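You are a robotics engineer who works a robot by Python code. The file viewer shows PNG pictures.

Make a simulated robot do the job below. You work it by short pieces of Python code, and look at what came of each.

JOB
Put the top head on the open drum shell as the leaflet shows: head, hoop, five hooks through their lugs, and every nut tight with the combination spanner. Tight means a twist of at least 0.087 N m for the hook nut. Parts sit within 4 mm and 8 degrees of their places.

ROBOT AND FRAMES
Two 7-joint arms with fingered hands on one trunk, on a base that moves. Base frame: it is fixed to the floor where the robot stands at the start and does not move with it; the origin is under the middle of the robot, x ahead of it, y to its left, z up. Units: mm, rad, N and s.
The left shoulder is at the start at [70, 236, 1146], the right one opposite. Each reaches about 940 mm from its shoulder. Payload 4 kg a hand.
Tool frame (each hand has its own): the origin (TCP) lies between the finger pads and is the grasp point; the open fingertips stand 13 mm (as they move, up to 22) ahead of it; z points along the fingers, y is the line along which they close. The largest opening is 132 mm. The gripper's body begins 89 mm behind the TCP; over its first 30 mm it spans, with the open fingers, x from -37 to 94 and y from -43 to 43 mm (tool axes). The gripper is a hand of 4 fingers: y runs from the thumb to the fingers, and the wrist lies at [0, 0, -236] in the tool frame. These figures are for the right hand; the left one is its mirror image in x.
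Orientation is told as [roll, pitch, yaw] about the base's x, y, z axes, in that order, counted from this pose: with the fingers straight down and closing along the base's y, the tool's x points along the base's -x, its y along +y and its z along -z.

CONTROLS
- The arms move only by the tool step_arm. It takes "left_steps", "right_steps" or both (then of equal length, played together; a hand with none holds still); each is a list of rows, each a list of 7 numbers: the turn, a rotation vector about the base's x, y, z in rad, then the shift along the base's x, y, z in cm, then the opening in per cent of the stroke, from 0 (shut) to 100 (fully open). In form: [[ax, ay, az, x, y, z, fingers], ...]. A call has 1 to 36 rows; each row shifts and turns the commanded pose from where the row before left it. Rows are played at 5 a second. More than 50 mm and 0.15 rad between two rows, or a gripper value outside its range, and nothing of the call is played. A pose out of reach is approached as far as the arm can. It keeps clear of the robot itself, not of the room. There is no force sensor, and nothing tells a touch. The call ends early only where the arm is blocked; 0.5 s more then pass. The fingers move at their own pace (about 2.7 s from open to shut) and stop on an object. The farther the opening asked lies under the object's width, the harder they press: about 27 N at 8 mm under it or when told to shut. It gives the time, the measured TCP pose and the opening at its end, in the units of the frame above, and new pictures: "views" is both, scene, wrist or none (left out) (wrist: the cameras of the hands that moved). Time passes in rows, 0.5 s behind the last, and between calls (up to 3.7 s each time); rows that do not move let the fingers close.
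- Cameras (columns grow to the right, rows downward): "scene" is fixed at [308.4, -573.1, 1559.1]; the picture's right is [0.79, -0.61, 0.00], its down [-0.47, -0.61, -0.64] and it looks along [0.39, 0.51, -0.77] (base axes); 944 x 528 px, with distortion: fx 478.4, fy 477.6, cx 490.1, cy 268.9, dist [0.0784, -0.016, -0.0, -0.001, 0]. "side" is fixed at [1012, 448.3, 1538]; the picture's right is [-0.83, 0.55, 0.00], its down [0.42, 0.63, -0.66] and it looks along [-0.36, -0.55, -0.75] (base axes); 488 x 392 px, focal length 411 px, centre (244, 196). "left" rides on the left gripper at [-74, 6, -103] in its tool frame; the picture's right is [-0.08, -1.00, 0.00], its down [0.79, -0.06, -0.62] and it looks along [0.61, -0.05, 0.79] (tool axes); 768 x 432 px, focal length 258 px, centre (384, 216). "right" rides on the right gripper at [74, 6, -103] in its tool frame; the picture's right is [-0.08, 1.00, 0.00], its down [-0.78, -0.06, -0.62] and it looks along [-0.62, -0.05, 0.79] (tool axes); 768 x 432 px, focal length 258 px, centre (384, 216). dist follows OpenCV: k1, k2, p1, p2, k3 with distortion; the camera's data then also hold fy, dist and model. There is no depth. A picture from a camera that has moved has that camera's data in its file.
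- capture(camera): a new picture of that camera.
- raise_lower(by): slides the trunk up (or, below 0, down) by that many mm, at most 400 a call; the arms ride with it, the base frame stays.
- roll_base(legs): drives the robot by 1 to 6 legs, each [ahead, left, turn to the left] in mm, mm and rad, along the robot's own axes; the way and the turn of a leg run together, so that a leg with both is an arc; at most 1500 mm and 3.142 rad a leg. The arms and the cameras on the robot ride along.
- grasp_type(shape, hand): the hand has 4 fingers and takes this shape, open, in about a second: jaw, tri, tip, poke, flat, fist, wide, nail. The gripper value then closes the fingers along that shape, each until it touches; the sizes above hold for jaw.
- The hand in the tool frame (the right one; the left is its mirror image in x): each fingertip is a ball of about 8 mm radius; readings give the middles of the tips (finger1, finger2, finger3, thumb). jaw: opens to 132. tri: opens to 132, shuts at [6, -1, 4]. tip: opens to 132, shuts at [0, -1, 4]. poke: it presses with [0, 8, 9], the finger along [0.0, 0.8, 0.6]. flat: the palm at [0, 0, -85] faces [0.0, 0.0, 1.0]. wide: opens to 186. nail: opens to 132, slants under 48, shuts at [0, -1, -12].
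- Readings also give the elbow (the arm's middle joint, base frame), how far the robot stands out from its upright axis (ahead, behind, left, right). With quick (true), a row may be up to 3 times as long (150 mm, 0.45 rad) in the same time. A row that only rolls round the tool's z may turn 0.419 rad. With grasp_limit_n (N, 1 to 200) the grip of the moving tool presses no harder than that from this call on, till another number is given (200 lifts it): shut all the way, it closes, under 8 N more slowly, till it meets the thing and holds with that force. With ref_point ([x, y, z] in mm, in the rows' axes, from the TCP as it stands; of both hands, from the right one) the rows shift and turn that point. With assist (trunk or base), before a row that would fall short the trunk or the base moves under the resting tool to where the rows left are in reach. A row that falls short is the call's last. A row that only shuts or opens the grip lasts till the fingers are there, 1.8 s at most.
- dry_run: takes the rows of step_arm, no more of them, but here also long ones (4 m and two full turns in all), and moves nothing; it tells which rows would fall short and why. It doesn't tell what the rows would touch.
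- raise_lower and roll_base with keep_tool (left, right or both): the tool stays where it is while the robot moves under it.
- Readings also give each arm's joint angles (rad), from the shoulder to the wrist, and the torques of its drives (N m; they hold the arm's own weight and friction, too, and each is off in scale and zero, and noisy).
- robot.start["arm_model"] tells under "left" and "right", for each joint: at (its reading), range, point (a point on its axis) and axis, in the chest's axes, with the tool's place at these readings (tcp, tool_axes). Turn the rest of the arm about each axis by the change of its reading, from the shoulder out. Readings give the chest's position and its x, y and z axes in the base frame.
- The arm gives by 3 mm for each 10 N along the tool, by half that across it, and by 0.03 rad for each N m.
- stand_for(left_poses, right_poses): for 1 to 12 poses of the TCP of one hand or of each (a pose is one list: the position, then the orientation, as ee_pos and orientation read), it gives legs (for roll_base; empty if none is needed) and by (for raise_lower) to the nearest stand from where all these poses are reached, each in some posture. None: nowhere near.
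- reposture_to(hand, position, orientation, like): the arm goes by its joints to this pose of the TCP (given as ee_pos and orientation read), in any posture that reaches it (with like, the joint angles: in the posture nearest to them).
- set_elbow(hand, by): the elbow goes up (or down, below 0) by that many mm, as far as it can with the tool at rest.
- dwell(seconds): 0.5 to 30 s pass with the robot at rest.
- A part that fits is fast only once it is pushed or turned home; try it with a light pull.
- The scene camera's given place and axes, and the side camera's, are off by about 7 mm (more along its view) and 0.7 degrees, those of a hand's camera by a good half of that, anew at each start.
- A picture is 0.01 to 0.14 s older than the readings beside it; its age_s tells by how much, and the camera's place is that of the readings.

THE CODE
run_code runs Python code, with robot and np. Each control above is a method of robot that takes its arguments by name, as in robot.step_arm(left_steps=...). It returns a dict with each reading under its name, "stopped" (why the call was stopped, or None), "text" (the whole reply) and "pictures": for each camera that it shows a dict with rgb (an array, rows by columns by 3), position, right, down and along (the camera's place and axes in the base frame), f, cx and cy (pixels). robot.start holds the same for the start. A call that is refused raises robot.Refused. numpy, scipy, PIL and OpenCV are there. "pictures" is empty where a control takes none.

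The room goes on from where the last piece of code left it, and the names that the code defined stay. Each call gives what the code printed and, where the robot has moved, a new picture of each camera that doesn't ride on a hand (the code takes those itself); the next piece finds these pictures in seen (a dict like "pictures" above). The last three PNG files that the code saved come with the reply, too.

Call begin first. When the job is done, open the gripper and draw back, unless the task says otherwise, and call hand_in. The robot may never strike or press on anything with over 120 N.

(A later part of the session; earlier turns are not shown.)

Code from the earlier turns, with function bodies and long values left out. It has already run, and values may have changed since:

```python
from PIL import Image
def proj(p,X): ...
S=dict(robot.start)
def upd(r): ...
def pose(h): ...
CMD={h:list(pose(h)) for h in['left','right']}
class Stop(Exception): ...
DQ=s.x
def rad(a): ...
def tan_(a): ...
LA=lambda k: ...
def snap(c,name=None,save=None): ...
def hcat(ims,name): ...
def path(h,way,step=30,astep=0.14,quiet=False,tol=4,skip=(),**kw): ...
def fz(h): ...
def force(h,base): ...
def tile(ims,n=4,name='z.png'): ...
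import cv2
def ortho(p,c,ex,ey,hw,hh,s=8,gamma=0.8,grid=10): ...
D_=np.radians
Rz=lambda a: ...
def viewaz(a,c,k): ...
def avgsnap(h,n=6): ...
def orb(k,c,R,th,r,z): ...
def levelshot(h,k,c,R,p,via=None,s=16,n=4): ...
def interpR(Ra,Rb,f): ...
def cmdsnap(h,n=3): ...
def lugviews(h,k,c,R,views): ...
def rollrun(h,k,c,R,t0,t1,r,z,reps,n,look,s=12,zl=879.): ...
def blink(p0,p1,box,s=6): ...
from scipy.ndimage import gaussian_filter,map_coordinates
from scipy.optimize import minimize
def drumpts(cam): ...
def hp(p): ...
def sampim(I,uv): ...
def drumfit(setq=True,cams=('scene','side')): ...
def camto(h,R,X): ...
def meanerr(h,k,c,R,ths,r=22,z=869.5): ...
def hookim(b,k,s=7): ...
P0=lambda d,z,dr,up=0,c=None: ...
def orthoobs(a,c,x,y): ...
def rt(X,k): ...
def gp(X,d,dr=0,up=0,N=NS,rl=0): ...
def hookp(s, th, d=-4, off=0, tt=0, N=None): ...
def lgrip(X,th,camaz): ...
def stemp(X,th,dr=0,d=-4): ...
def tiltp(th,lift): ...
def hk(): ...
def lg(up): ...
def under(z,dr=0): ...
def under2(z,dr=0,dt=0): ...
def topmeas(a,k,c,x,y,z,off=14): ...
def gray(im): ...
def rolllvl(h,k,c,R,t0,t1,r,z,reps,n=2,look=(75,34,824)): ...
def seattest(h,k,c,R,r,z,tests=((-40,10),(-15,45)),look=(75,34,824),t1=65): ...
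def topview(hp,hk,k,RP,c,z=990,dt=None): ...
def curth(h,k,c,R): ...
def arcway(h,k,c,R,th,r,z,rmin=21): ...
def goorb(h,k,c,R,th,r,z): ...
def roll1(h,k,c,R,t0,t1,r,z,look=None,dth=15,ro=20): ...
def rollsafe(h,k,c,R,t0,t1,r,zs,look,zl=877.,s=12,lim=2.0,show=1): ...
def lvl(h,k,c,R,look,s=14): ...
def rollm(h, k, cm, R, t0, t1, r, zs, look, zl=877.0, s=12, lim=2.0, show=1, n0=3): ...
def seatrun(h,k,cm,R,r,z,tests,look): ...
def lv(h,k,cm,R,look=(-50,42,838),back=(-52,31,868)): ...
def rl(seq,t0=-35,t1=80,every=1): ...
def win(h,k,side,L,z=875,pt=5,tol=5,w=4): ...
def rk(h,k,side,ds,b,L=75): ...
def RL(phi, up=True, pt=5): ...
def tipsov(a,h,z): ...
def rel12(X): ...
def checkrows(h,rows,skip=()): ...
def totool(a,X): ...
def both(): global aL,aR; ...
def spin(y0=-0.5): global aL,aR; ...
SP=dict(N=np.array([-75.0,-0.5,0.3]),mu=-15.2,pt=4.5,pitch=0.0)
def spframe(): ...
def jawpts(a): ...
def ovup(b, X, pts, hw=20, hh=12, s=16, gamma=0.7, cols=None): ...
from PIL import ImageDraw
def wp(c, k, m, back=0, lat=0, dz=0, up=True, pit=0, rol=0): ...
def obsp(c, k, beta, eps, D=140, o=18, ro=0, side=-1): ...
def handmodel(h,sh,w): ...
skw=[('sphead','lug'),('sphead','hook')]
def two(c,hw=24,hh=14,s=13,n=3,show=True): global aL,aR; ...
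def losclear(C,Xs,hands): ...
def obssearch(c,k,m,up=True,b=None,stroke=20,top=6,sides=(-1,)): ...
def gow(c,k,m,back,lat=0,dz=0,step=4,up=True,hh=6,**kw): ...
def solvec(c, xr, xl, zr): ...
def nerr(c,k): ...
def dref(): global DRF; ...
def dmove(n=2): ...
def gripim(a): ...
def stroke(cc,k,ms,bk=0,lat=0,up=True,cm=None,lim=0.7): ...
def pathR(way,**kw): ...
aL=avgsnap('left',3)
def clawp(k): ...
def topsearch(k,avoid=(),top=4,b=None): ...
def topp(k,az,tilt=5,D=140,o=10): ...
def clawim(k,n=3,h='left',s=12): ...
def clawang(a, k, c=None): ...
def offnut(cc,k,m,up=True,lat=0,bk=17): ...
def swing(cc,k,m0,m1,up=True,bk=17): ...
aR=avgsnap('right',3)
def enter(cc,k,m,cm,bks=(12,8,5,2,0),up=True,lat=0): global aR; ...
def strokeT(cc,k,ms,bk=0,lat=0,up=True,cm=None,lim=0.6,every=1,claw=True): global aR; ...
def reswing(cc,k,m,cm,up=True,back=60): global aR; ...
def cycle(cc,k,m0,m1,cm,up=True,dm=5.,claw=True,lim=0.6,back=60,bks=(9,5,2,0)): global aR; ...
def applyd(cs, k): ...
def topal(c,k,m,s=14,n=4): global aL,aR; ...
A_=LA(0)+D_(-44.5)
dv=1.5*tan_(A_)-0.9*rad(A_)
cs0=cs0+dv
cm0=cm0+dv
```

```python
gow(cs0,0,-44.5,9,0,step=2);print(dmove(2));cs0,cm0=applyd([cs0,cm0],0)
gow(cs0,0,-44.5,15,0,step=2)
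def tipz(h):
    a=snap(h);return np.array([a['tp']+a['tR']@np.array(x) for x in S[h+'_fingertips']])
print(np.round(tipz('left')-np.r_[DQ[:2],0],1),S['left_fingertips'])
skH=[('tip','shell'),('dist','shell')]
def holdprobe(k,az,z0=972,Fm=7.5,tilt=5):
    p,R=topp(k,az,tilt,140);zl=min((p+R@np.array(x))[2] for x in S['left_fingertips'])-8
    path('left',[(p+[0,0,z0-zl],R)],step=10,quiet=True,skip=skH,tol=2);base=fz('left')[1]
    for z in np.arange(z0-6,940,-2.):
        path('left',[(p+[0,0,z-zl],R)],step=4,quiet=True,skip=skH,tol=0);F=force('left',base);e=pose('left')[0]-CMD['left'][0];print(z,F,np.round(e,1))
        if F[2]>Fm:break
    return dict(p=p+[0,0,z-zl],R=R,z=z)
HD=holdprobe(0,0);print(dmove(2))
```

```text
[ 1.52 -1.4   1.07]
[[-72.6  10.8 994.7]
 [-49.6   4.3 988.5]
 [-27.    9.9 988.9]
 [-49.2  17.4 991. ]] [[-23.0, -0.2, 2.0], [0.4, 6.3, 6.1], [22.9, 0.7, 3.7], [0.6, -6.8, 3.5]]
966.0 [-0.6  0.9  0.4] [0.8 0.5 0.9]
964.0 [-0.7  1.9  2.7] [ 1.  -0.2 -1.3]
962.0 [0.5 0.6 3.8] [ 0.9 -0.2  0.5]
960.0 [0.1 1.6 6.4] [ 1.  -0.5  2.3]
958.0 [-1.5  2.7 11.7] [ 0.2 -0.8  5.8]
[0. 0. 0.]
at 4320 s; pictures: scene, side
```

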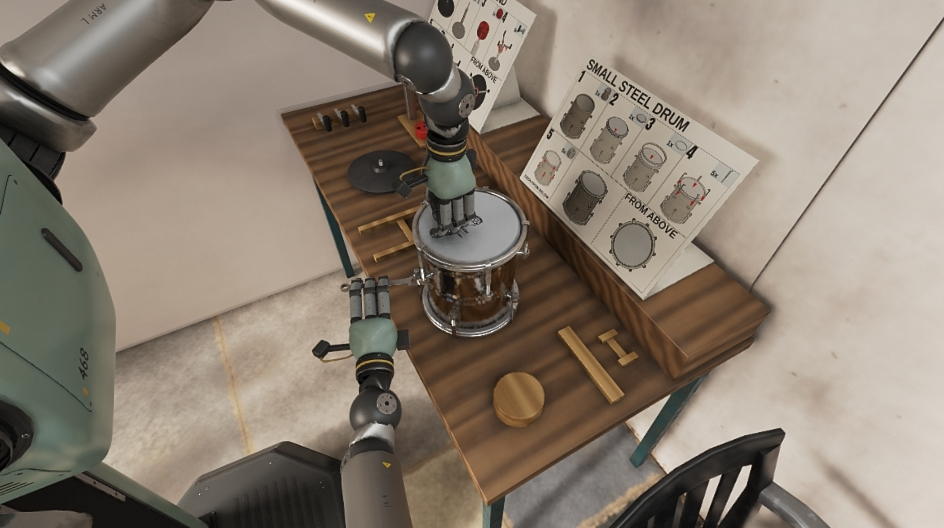

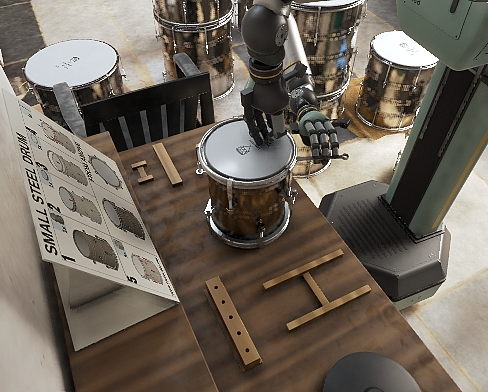

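```python
upd(robot.dwell(seconds=0.5));topal(cm0,0,-44.5)
```

```text
m -44.5 back 15.5 lat 1.1 dz 1.1 view 2.9 topcam [   1.2    4.6 1084.6]
at 4320 s; pictures: scene, side, z.png
```

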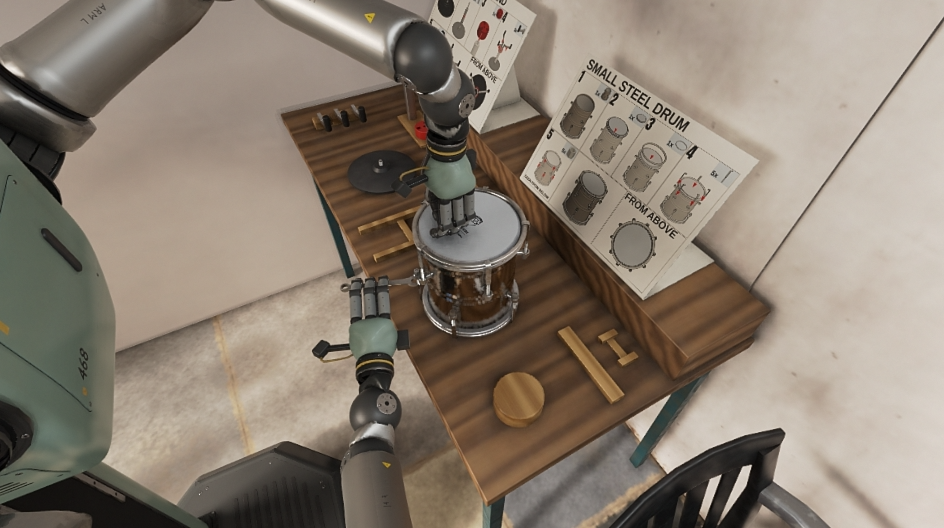

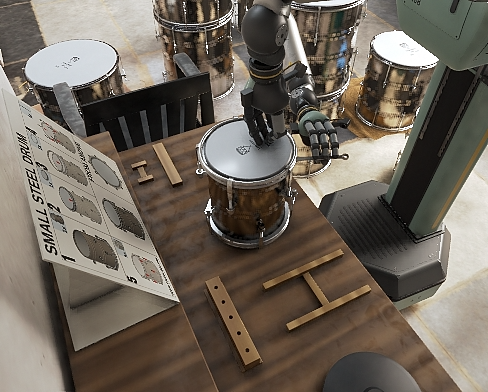

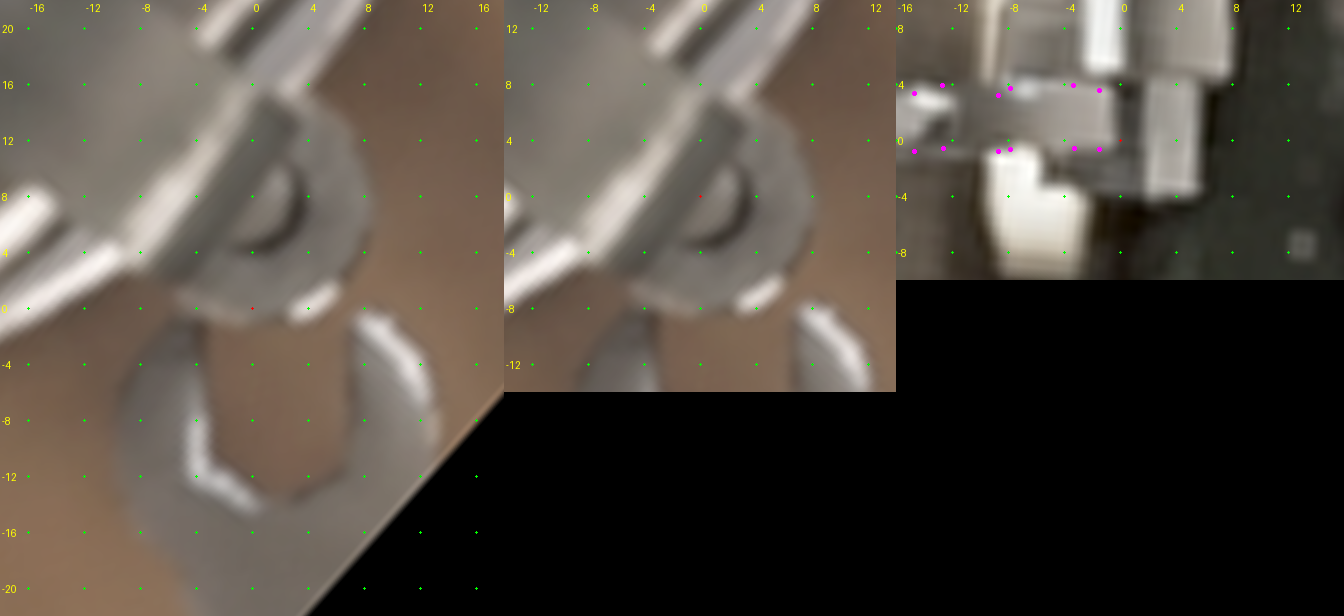

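```python
aL0=avgsnap('left',3)
def topo(a,c,k,m,s=8,a0=None):
    b=dict(a0 or a);b['rgb']=a['rgb'];A=LA(k)+D_(m);return ortho(b,c+[0,0,2]+8*rad(A),tan_(A),-rad(A),20,26,s=s,grid=0,gamma=0.7)
def subpk(mm):
    _,v,_,(x,y)=cv2.minMaxLoc(mm)
    dx=0.5*(mm[y,x-1]-mm[y,x+1])/(mm[y,x-1]-2*mm[y,x]+mm[y,x+1]) if 0<x<mm.shape[1]-1 else 0
    dy=0.5*(mm[y-1,x]-mm[y+1,x])/(mm[y-1,x]-2*mm[y,x]+mm[y+1,x]) if 0<y<mm.shape[0]-1 else 0
    return x+dx,y+dy,v
g0=gray(topo(aL0,cm0,0,-44.5));T=g0[int(30*8):int(44*8),int(8*8):int(34*8)]
def headoff():
    a=avgsnap('left',2);g=gray(topo(a,cm0,0,-44.5,a0=aL0));x,y,v=subpk(cv2.matchTemplate(g,T,cv2.TM_CCOEFF_NORMED));return round(x/8-8,2),round(y/8-30,2),round(v,2)
for bk,lat,dz in[(15,0,0),(15,-1,-1),(15,-2,-2),(15,-2,-2),(14,-2,-2),(13,-2,-2),(15,-2,-2),(13,-2,-2),(15,-2,-2)]:
    gow(cs0,0,-44.5,bk,lat,dz,step=2);aR=snap('right');h1=headoff();upd(robot.dwell(seconds=0.5));print((bk,lat,dz),h1,headoff(),nerr(cm0,0))
```

```text
(15, 0, 0) (np.float32(-0.0), np.float32(0.01), 1.0) (np.float32(-0.01), np.float32(0.01), 1.0) m -44.5 back 15.5 lat 1.1 dz 1.1
(15, -1, -1) (np.float32(-0.91), np.float32(0.72), 0.97) (np.float32(-1.41), np.float32(1.25), 0.95) m -44.5 back 15.1 lat -1.4 dz 0.2
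(15, -2, -2) (np.float32(-2.13), np.float32(2.21), 0.9) (np.float32(-1.9), np.float32(1.88), 0.9) m -44.4 back 14.7 lat -2.4 dz -0.6
(15, -2, -2) (np.float32(-1.89), np.float32(1.88), 0.9) (np.float32(-1.98), np.float32(2.04), 0.89) m -44.5 back 14.7 lat -2.2 dz -0.5
(14, -2, -2) (np.float32(-1.87), np.float32(1.99), 0.89) (np.float32(-1.89), np.float32(1.97), 0.88) m -44.5 back 14.6 lat -1.9 dz -0.2
(13, -2, -2) (np.float32(-1.66), np.float32(1.7), 0.85) (np.float32(-6.47), np.float32(7.3), 0.85) m -44.4 back 14.3 lat -1.8 dz 0.4
(15, -2, -2) (np.float32(-1.62), np.float32(1.64), 0.9) (np.float32(-1.5), np.float32(1.5), 0.89) m -44.4 back 14.4 lat -1.9 dz -1.3
(13, -2, -2) (np.float32(-1.64), np.float32(1.72), 0.86) (np.float32(-1.09), np.float32(1.17), 0.84) m -44.4 back 13.3 lat -1.8 dz -0.7
(15, -2, -2) (np.float32(-2.34), np.float32(2.42), 0.89) (np.float32(-2.24), np.float32(2.28), 0.89) m -44.4 back 15.3 lat -1.7 dz -0.7
at 4329 s; pictures: scene, side
```

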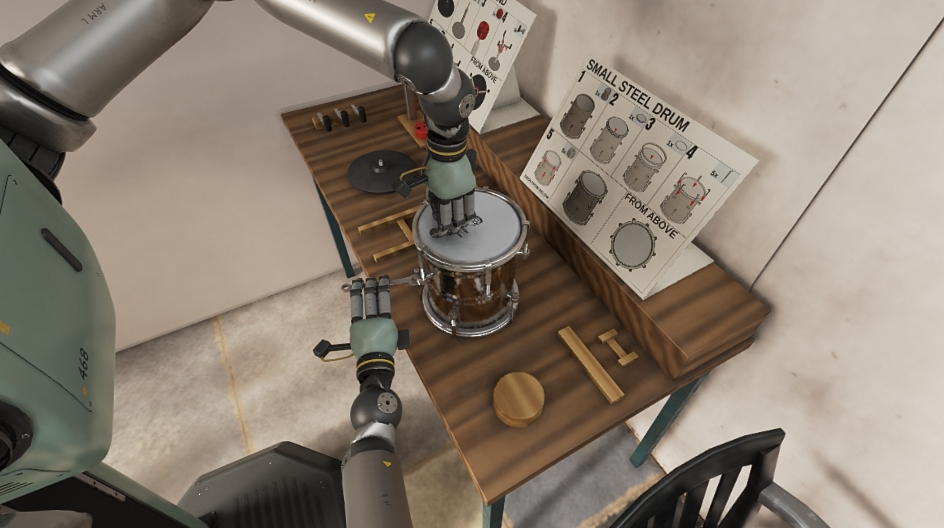

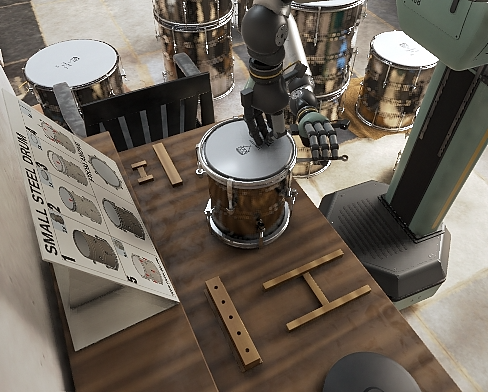

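```python
A_=LA(0)+D_(-44.5);cs0=cs0-1.7*tan_(A_)-[0,0,1.2]
gow(cs0,0,-44.5,12.3,step=1.5);upd(robot.dwell(seconds=0.5));topal(cm0,0,-44.5)
```

```text
m -44.5 back 12.5 lat -2.0 dz -0.0 view 3.0 topcam [   1.1    4.7 1084.6]
at 4330 s; pictures: scene, side, z.png
```

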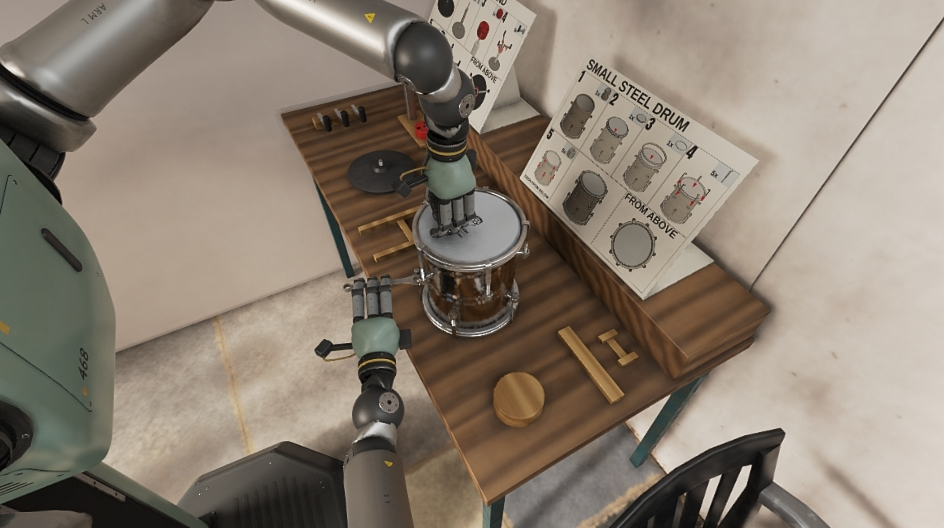

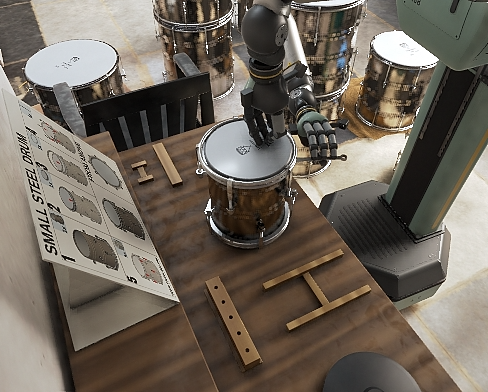

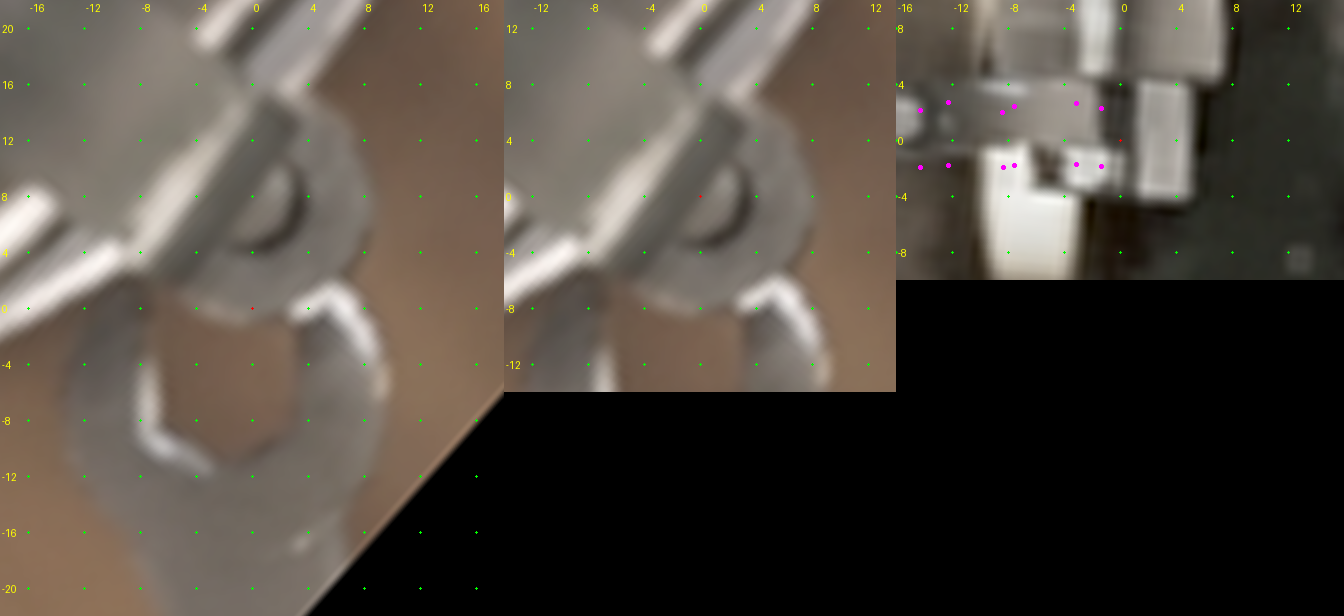

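```python
g1=gripim(aR);print(S['right_fingertips'])
gow(cs0,0,-44.5,19,0,-1,step=2);upd(robot.dwell(seconds=0.5));aR=avgsnap('right',3);g2=gripim(aR);i2=ovup(aR,cm0,jawpts(aR),22,10,12);print(nerr(cm0,0),S['right_fingertips'])
upd(robot.dwell(seconds=3));aR=avgsnap('right',3);g3=gripim(aR);i3=ovup(aR,cm0,jawpts(aR),22,10,12);print(nerr(cm0,0),S['right_fingertips'])
im=Image.new('RGB',(1120,960));[im.paste(g,(0,240*i)) for i,g in enumerate((g1,g2,g3))];im.paste(i2,(0,720));im.paste(i3,(560,720));im.save('z.png')
```

```text
[[22.4, 7.0, 5.4], [0.2, 6.4, 5.0], [-22.6, 8.1, 5.8], [-0.2, -9.1, 3.4]]
m -44.5 back 19.3 lat -2.0 dz -0.9 [[22.4, 7.0, 5.4], [0.2, 6.4, 5.0], [-22.6, 8.1, 5.8], [-0.2, -9.1, 3.4]]
m -44.5 back 19.3 lat -2.0 dz -0.9 [[22.4, 7.0, 5.4], [0.2, 6.4, 5.0], [-22.6, 8.1, 5.8], [-0.2, -9.1, 3.4]]
at 4335 s; pictures: scene, side, z.png
```

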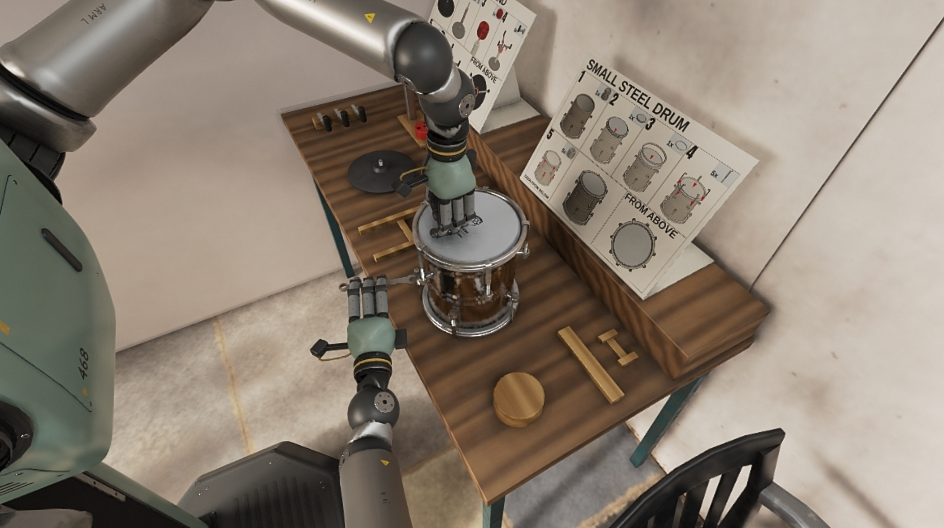

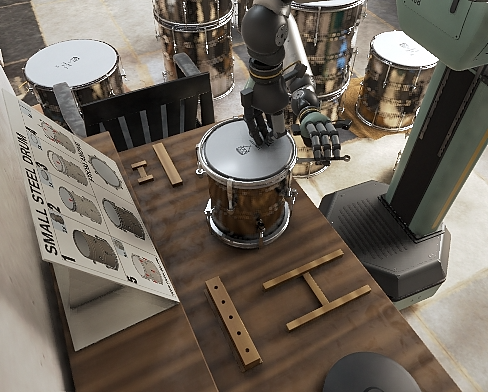

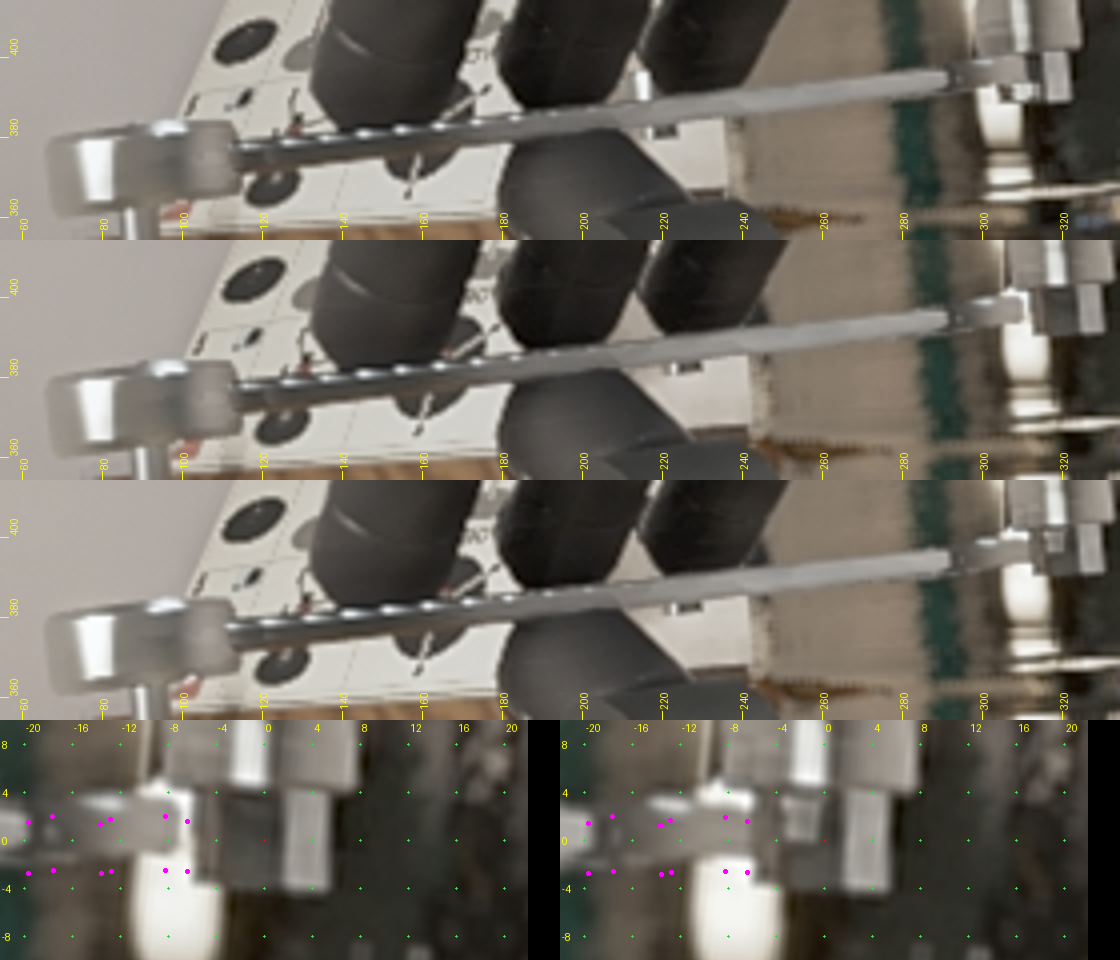

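```python
SP.update(N=np.array([-76.2,1.6,-1.4]),mu=-16.4,pitch=-0.8)
def chroma(a):
    f=a['rgb'].astype(float);return gaussian_filter((f[...,0]-f[...,2])/(f.sum(2)+30),0.5)
def topfit(a,c,k,m,bk,dbg=False):
    A=LA(k)+D_(m);ex,ey=tan_(A),rad(A);Cc=chroma(a)
    def sm(X,P):return sampim(Cc,proj(a,X+P[:,:1]*ex+P[:,1:]*ey))
    # lug: outer half of its top rim, away from the hoop and from the prongs
    XL=np.r_[c[:2],889.];an=np.radians(np.arange(-62,63,4)-m);U=np.c_[np.sin(an),np.cos(an)]
    def cl(x):return -(sm(XL,x[:2]+U*9.0)-sm(XL,x[:2]+U*7.2)).mean()
    g=min((cl(np.array([u,v])),u,v) for u in np.arange(-4,4.1,1) for v in np.arange(-4,4.1,1));L=minimize(cl,g[1:],method='Nelder-Mead',options=dict(xatol=0.02,initial_simplex=np.array(g[1:])+[[0,0],[.5,0],[0,.5]]))
    # head: mouth walls, throat and outer rim
    XH=c+[0,0,0.5];Pi=[];Po=[]
    for sg in(-1,1):
        for y in np.arange(-4,2.6,0.8):Pi.append((sg*4.2,y));Po.append((sg*6.1,y))
        for t in np.radians(np.arange(-25,36,6)):Pi.append((sg*12.3*np.cos(t),1+11.8*np.sin(t)));Po.append((sg*10.3*np.cos(t),1+9.8*np.sin(t)))
        for x in(0.5,1.5,2.5,3.5):
            for _ in range(2):Pi.append((sg*x,4.9-0.58*x));Po.append((sg*x,7.1-0.58*x))
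    Pi,Po=np.array(Pi),np.array(Po)
    def ch(x):return -(sm(XH,Pi+x)-sm(XH,Po+x)).mean()
    g=min((ch(np.array([u,v])),u,v) for u in np.arange(-5,5.1,1) for v in np.arange(bk-5,bk+5.1,1));H=minimize(ch,g[1:],method='Nelder-Mead',options=dict(xatol=0.02,initial_simplex=np.array(g[1:])+[[0,0],[.5,0],[0,.5]]))
    im=ortho(a,XH+9*ey,ex,-ey,16,22,s=10,grid=4,gamma=0.7);d=ImageDraw.Draw(im)
    for P,col in((Pi+H.x,(255,0,255)),(Po+H.x,(0,255,255)),(L.x+U*8.2,(255,255,0))):
        for x,y in P:u,v=(16+x)*10,(22+y-9)*10;d.ellipse([u-1,v-1,u+1,v+1],fill=col)
    return np.round(H.x-L.x,2),np.round(L.x,1),round(-H.fun,3),round(-L.fun,3),im
ims=[]
for bk in(17,15.5):
    gow(cs0,0,-44.5,bk,1.0,-0.5,step=1.5);aL=avgsnap('left',3);aR=avgsnap('right',2);r=topfit(aL,cm0,0,-44.5,bk);print(r[:4],nerr(cm0,0));ims+=[r[4],ovup(aR,cm0,jawpts(aR),16,10,11)]
hcat(ims,'z.png')
```

```text
(array([-0.33, 16.96]), array([0.3, 0.7]), np.float64(0.072), np.float64(0.09)) m -44.3 back 16.5 lat -1.3 dz 0.5
(array([-0.57, 14.96]), array([0.1, 0.5]), np.float64(0.083), np.float64(0.082)) m -44.2 back 16.3 lat -1.3 dz -0.3
at 4336 s; pictures: scene, side, z.png
```

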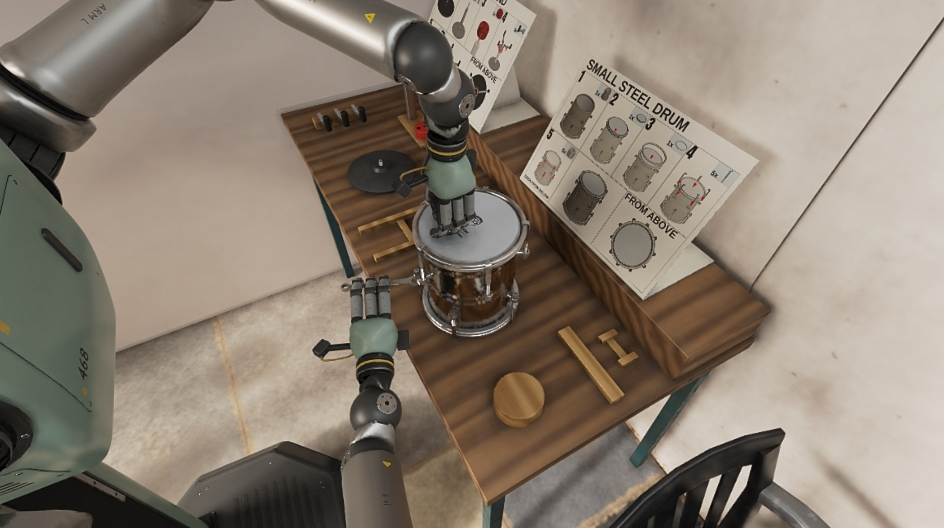

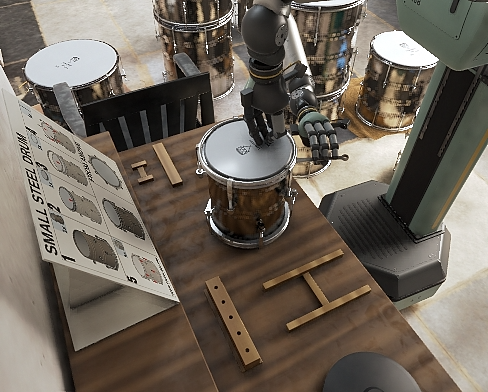

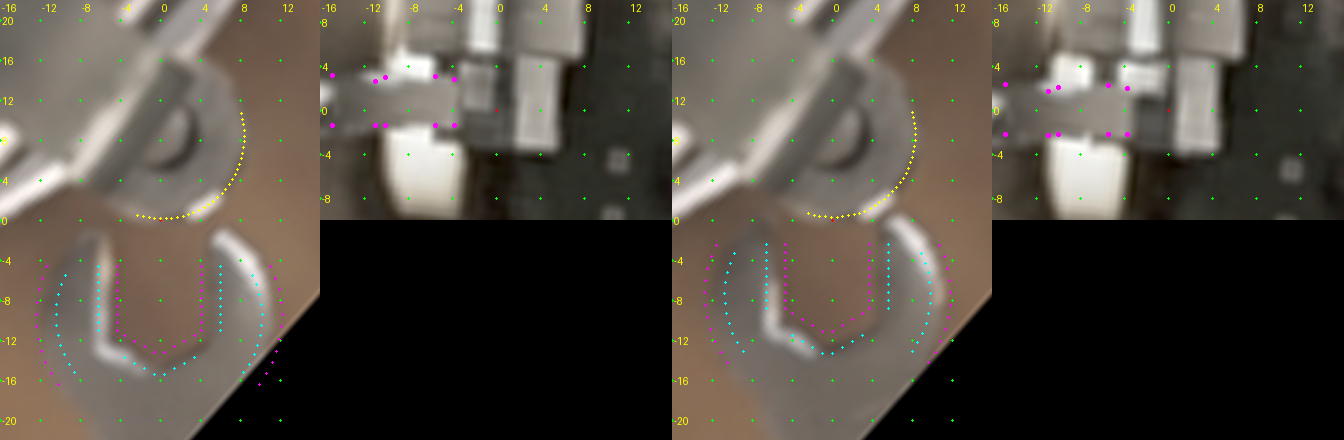

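```python
cs0=cs0+1.6*tan_(A_)-[0,0,1.2]
gow(cs0,0,-44.5,14.5,step=1.5);aL=avgsnap('left',3);print(topfit(aL,cm0,0,-44.5,14.5)[:4])
dref();enter(cs0,0,-44.5,cm0,bks=(9,7,5.5))
```

```text
(array([-0.41, 14.83]), array([0.1, 0.5]), np.float64(0.082), np.float64(0.077))
9 m -44.2 back 9.6 lat -0.3 dz -1.7 drum [ 0.01 -0.    0.  ]
7 m -44.1 back 8.9 lat -0.4 dz -2.3 drum [ 0.01  0.   -0.  ]
5.5 m -44.0 back 8.6 lat -0.5 dz -1.9 drum [ 0.  0. -0.]
at 4339 s; pictures: scene, side, z.png
```

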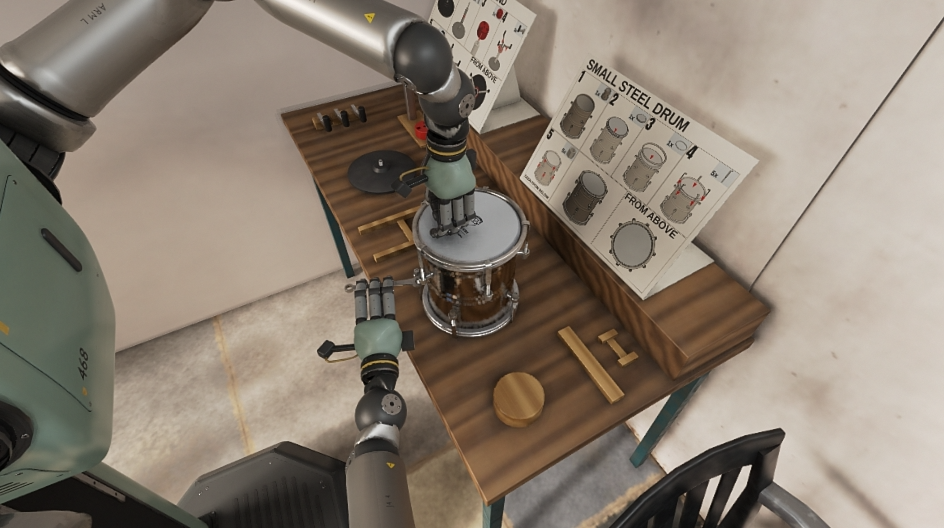

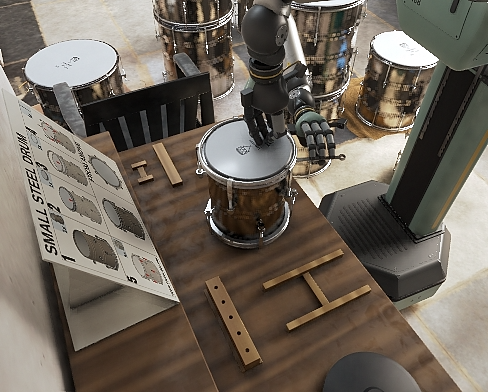

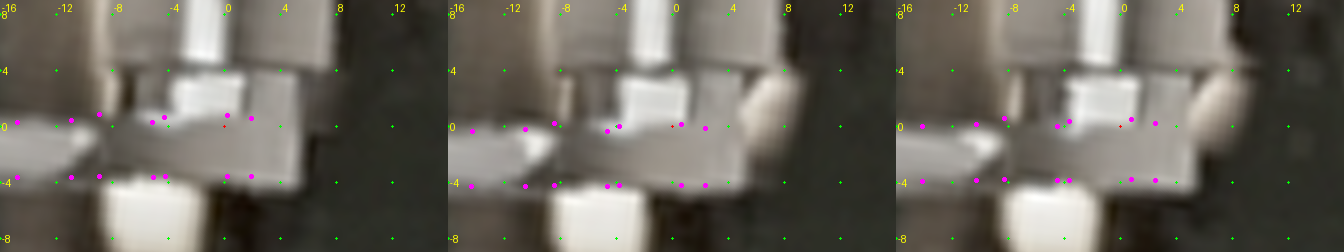

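```python
def nb(c):
    a=snap('right');md=a['tR']@spframe()[:,0];return -(a['tp']+a['tR']@SP['N']-c)@md
ims=[]
for nm,kw in[('rol+',dict(rol=4)),('rol-',dict(rol=-4)),('lat+',dict(lat=1.5)),('lat-',dict(lat=-1.5)),('yaw+',dict(dm=5)),('yaw-',dict(dm=-5))]:
    dm=kw.pop('dm',0);gow(cs0,0,-44.5+dm,6.3,dz=0.5,step=1.5,**kw);aR=avgsnap('right',2);b=nb(cm0);print(nm,nerr(cm0,0),dmove(1));ims.append(ovup(aR,cm0,jawpts(aR),16,9,14))
    if b<7.3:break
tile(ims,3)
```

```text
rol+ m -44.1 back 7.7 lat 0.4 dz -1.0 [0.01 0.   0.  ]
rol- m -44.3 back 7.6 lat 0.2 dz -1.7 [ 0.03 -0.01  0.01]
lat+ m -44.1 back 8.2 lat 1.2 dz -0.8 [ 0.03 -0.01  0.02]
lat- m -44.1 back 8.1 lat -1.6 dz 0.1 [ 0.03 -0.    0.02]
yaw+ m -39.4 back 6.9 lat -0.6 dz -0.6 [ 0.05 -0.01  0.01]
at 4344 s; pictures: scene, side, z.png
```

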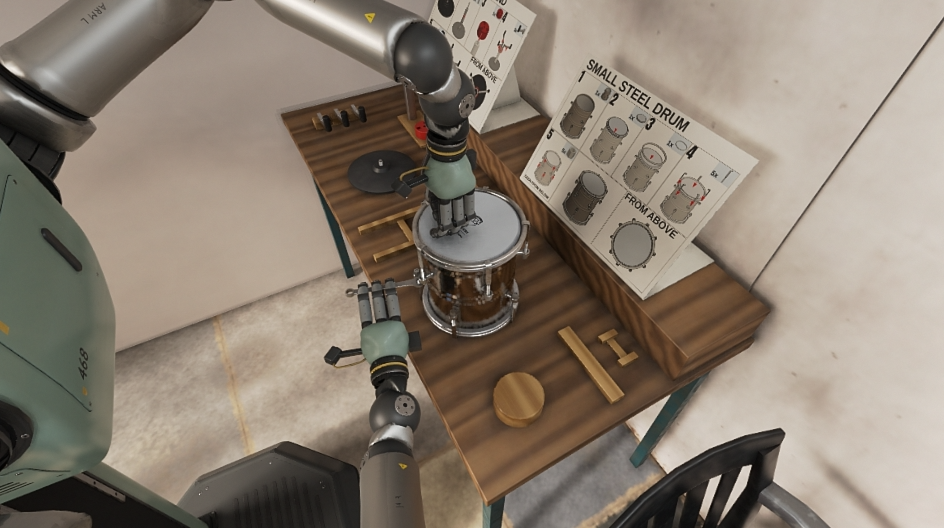

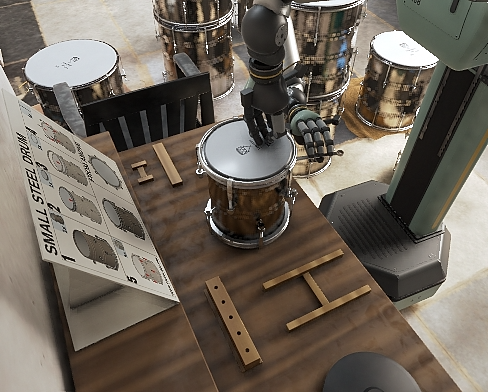

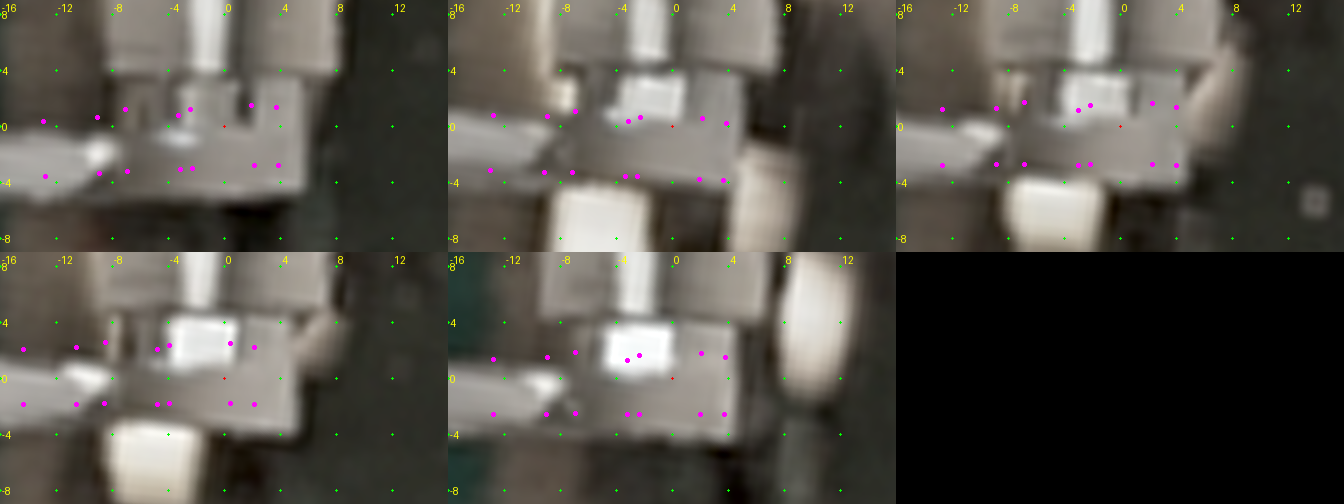

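```python
enter(cs0,0,-40.5,cm0,bks=(4.5,2.5,0.5))
im1=Image.open('z.png').copy();aL=avgsnap('left',3);A=LA(0)+D_(-40.5)
hcat([ortho(aL,cm0+[0,0,1]+4*rad(A),tan_(A),-rad(A),16,18,s=12,grid=4,gamma=0.7),gripim(aR).resize((840,180))],'y.png')
```

```text
4.5 m -40.1 back 6.3 lat -0.7 dz -0.6 drum [ 0.04 -0.02  0.01]
2.5 m -40.2 back 2.3 lat -1.3 dz -1.2 drum [ 0.05 -0.03  0.02]
0.5 m -40.2 back -0.2 lat -1.5 dz -0.7 drum [ 0.05 -0.02  0.02]
at 4347 s; pictures: scene, side, z.png, y.png
```

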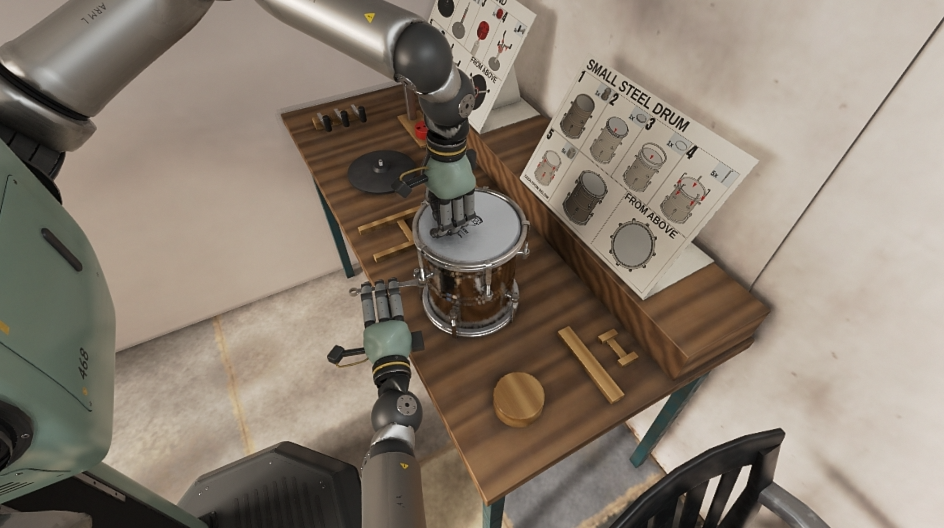

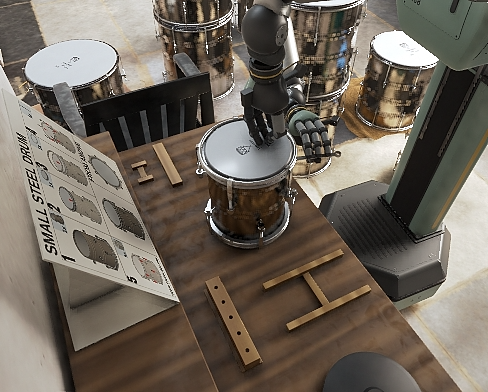

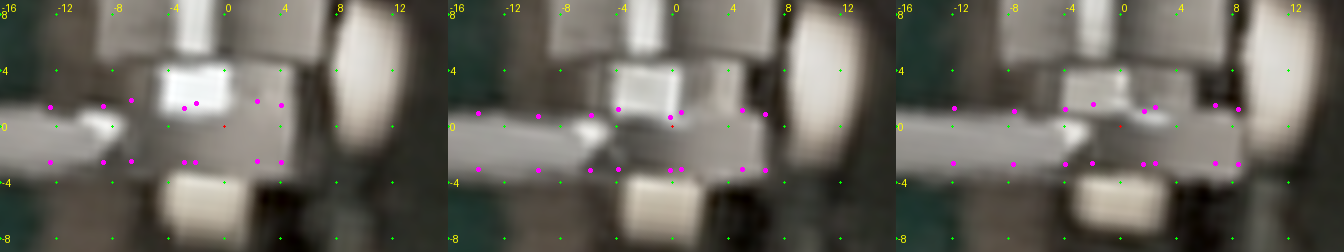

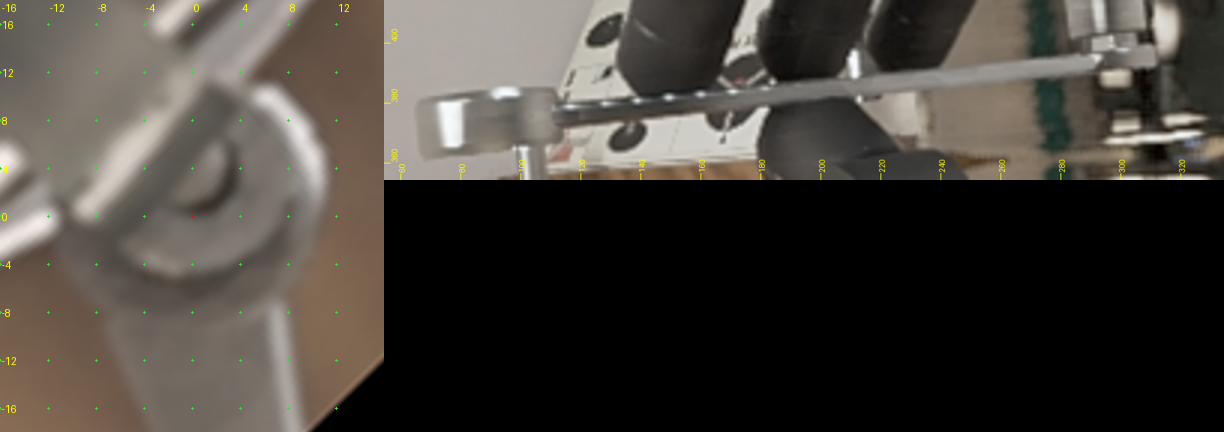

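```python
def hold(on,dz=12):path('left',[(HD['p']+[0,0,0.7 if on else dz],HD['R'])],step=4,quiet=True,skip=skH,tol=0)
def turn(cc,k,m0,m1,cm,up=True,dm=5.,claw=True,lim=0.6,dz=0):
    global aR
    rows=[];stop=False;ms=list(np.arange(m0+dm,m1-1,dm))+[m1];log=[]
    for i,m in enumerate(ms):
        gow(cc,k,m,0,0,dz,step=3,up=up);d=dmove(1);stop=abs(d[2])>lim or np.hypot(*d[:2])>2;log.append((round(m),d.tolist()))
        if stop or i in(0,len(ms)//2,len(ms)-1):
            aR=avgsnap('right',2);im=Image.new('RGB',(1360,240));im.paste(gripim(aR),(0,0))
            if claw:a,ci=clawim(k,2,s=8);im.paste(ci,(1120,0))
            print(round(m,1),nerr(cm,k),'drum',d,'claw',[float(x) for x in clawang(a,k)] if claw else '');rows.append(im)
        if stop:print('DRUM MOVES',log[-4:]);break
    tile(rows,1);return m,stop
hold(False);dref();cs0=cs0+0.5*tan_(LA(0)+D_(-20))
print(turn(cs0,0,-40.5,18,cm0))
```

```text
-35.5 m -35.3 back -0.5 lat -0.7 dz -1.8 drum [-0.01 -0.01  0.  ] claw [9.0, -1.3]
-5.5 m -5.3 back -1.1 lat -0.4 dz -1.9 drum [-0.01 -0.02 -0.01] claw [10.5, -1.1]
18 m 18.0 back -0.3 lat 0.5 dz -2.1 drum [-0.03  0.   -0.01] claw [11.0, -1.1]
(18, np.False_)
at 4360 s; pictures: scene, side, z.png
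```

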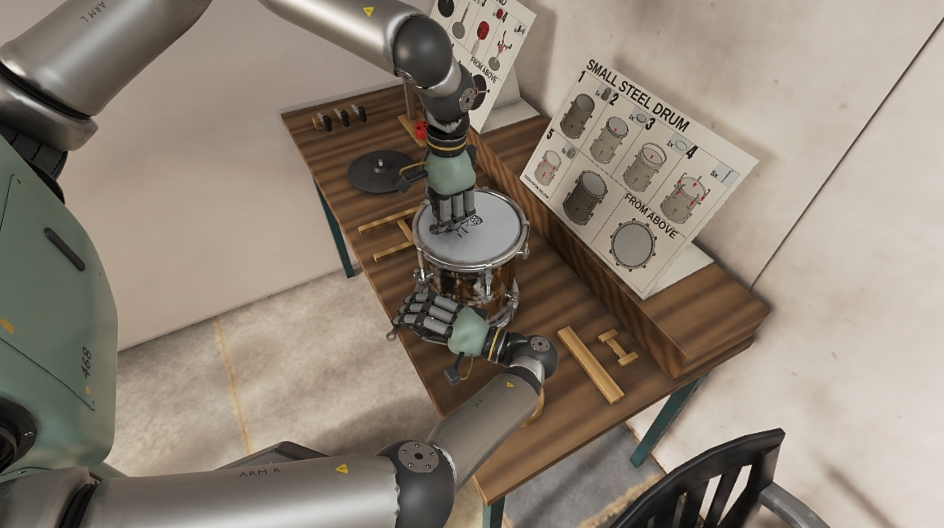

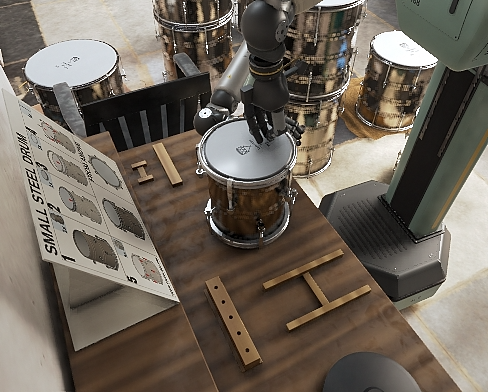

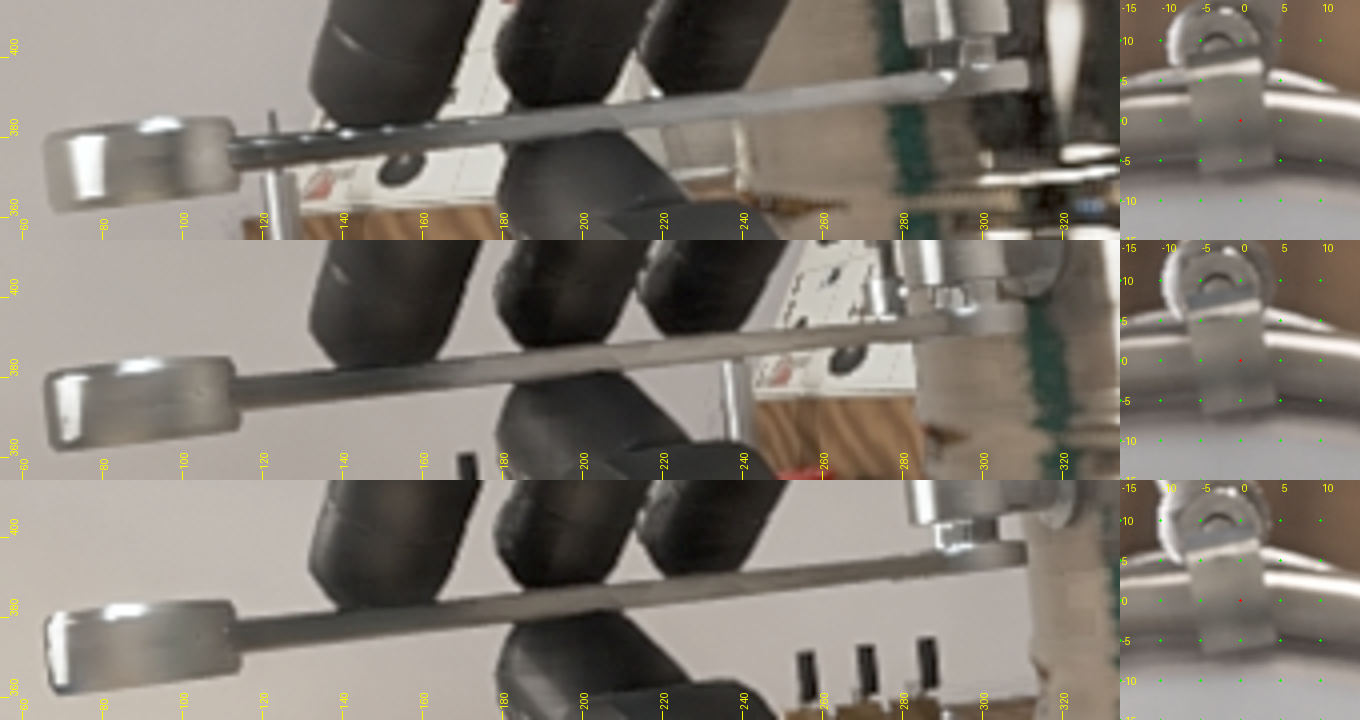

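```python
def lineup(cc,k,m,cm,up=True,bk=15,tgt=0.1,n=3):
    global aL
    A=LA(k)+D_(m)
    for i in range(n):
        gow(cc,k,m,bk,step=3,up=up);aL=avgsnap('left',2);r=topfit(aL,cm,k,m,bk);e=r[0]-[tgt,bk];print('top',r[0],r[2],r[3],end='; ')
        if r[2]<0.04 or r[3]<0.04 or np.abs(e).max()>4.5:r[4].save('x.png');print('bad top fit');raise Stop()
        cc=cc-0.8*e[0]*tan_(A)-(0.7*e[1]*rad(A) if i==0 else 0)
        if abs(e[0])<0.5:break
    aR_=snap('right');cm=aR_['tp']+aR_['tR']@SP['N']-r[0][0]*tan_(A)-r[0][1]*rad(A);return cc,np.r_[cm[:2],875.7],r[4]
def rockon(cc,k,m,cm,up=True,amp=3.5,pre=2.4):
    pathR([wp(cc,k,m-amp,b,up=up) for b in(11.5,9.5,8,6.8)],step=2,astep=0.06,quiet=True,skip=skw,tol=2,hh=6)
    cur=-amp;bc=6.8;log=[]
    for i in range(9):
        nx=(amp if i%2==0 else -amp)*(1 if bc>5 else 0.55 if bc>2 else 0.3)+(0.8*(i-3)*(1 if i%2==0 else -1) if i>3 and bc>5 else 0);n=max(2,int(abs(nx-cur)/1.0))
        b=nb(cm);log.append(round(float(b),1))
        if b<1.5 and bc<0.3:break
        bn=max(0,min(bc,b-pre)) if i else bc
        pathR([wp(cc,k,m+cur+(nx-cur)*f,bc+(bn-bc)*f,up=up) for f in np.linspace(0,1,n+1)[1:]],step=3,astep=0.06,quiet=True,skip=skw,tol=2,hh=6);cur,bc=nx,bn
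    gow(cc,k,m+1,min(bc,6),up=up);b=nb(cm);print('rock',log,round(float(b),1));return b<2.0
def again(cc,k,mend,cm,up=True,back=60):
    global aR
    offnut(cc,k,mend-1.5,up=up);m=mend-back-1.0;swing(cc,k,mend-1.5,m,up=up);return m
def geton(cc,k,m,cm,up=True):
    global aR
    hold(True);cc,cm,i0=lineup(cc,k,m,cm,up);aR=avgsnap('right',2);i1=ovup(aR,cm,jawpts(aR),18,10,12);v=viewaz(aR,cm,k)
    ok=rockon(cc,k,m,cm,up);aR=avgsnap('right',2);i2=ovup(aR,cm,jawpts(aR),18,10,12);print('view',round(v,1),nerr(cm,k));hcat([i0,i1,i2],'y.png');return ok,cc,cm
cs0=cs0+[0,0,0.6]
m=again(cs0,0,18,cm0);ok,cs0,cm0=geton(cs0,0,m,cm0)
if ok:hold(False);dref();print(turn(cs0,0,m+1,18,cm0))
```

```text
top [ 0.15 14.47] 0.083 0.08; rock [5.4, 6.7, 4.5, 2.9, -0.3, -0.2] -0.2
view 4.6 m -41.9 back -0.2 lat 0.6 dz -1.0
-37.0 m -36.7 back 0.3 lat 0.2 dz -0.5 drum [ 0.   -0.    0.01] claw [7.0, -0.5]
-7.0 m -6.7 back -0.6 lat 0.1 dz -0.6 drum [-0.02 -0.03  0.  ] claw [10.5, -0.5]
18 m 18.3 back -0.2 lat -0.3 dz -1.0 drum [-0.02 -0.01  0.  ] claw [12.5, -0.5]
(18, np.False_)
at 4386 s; pictures: scene, side, y.png, z.png
```

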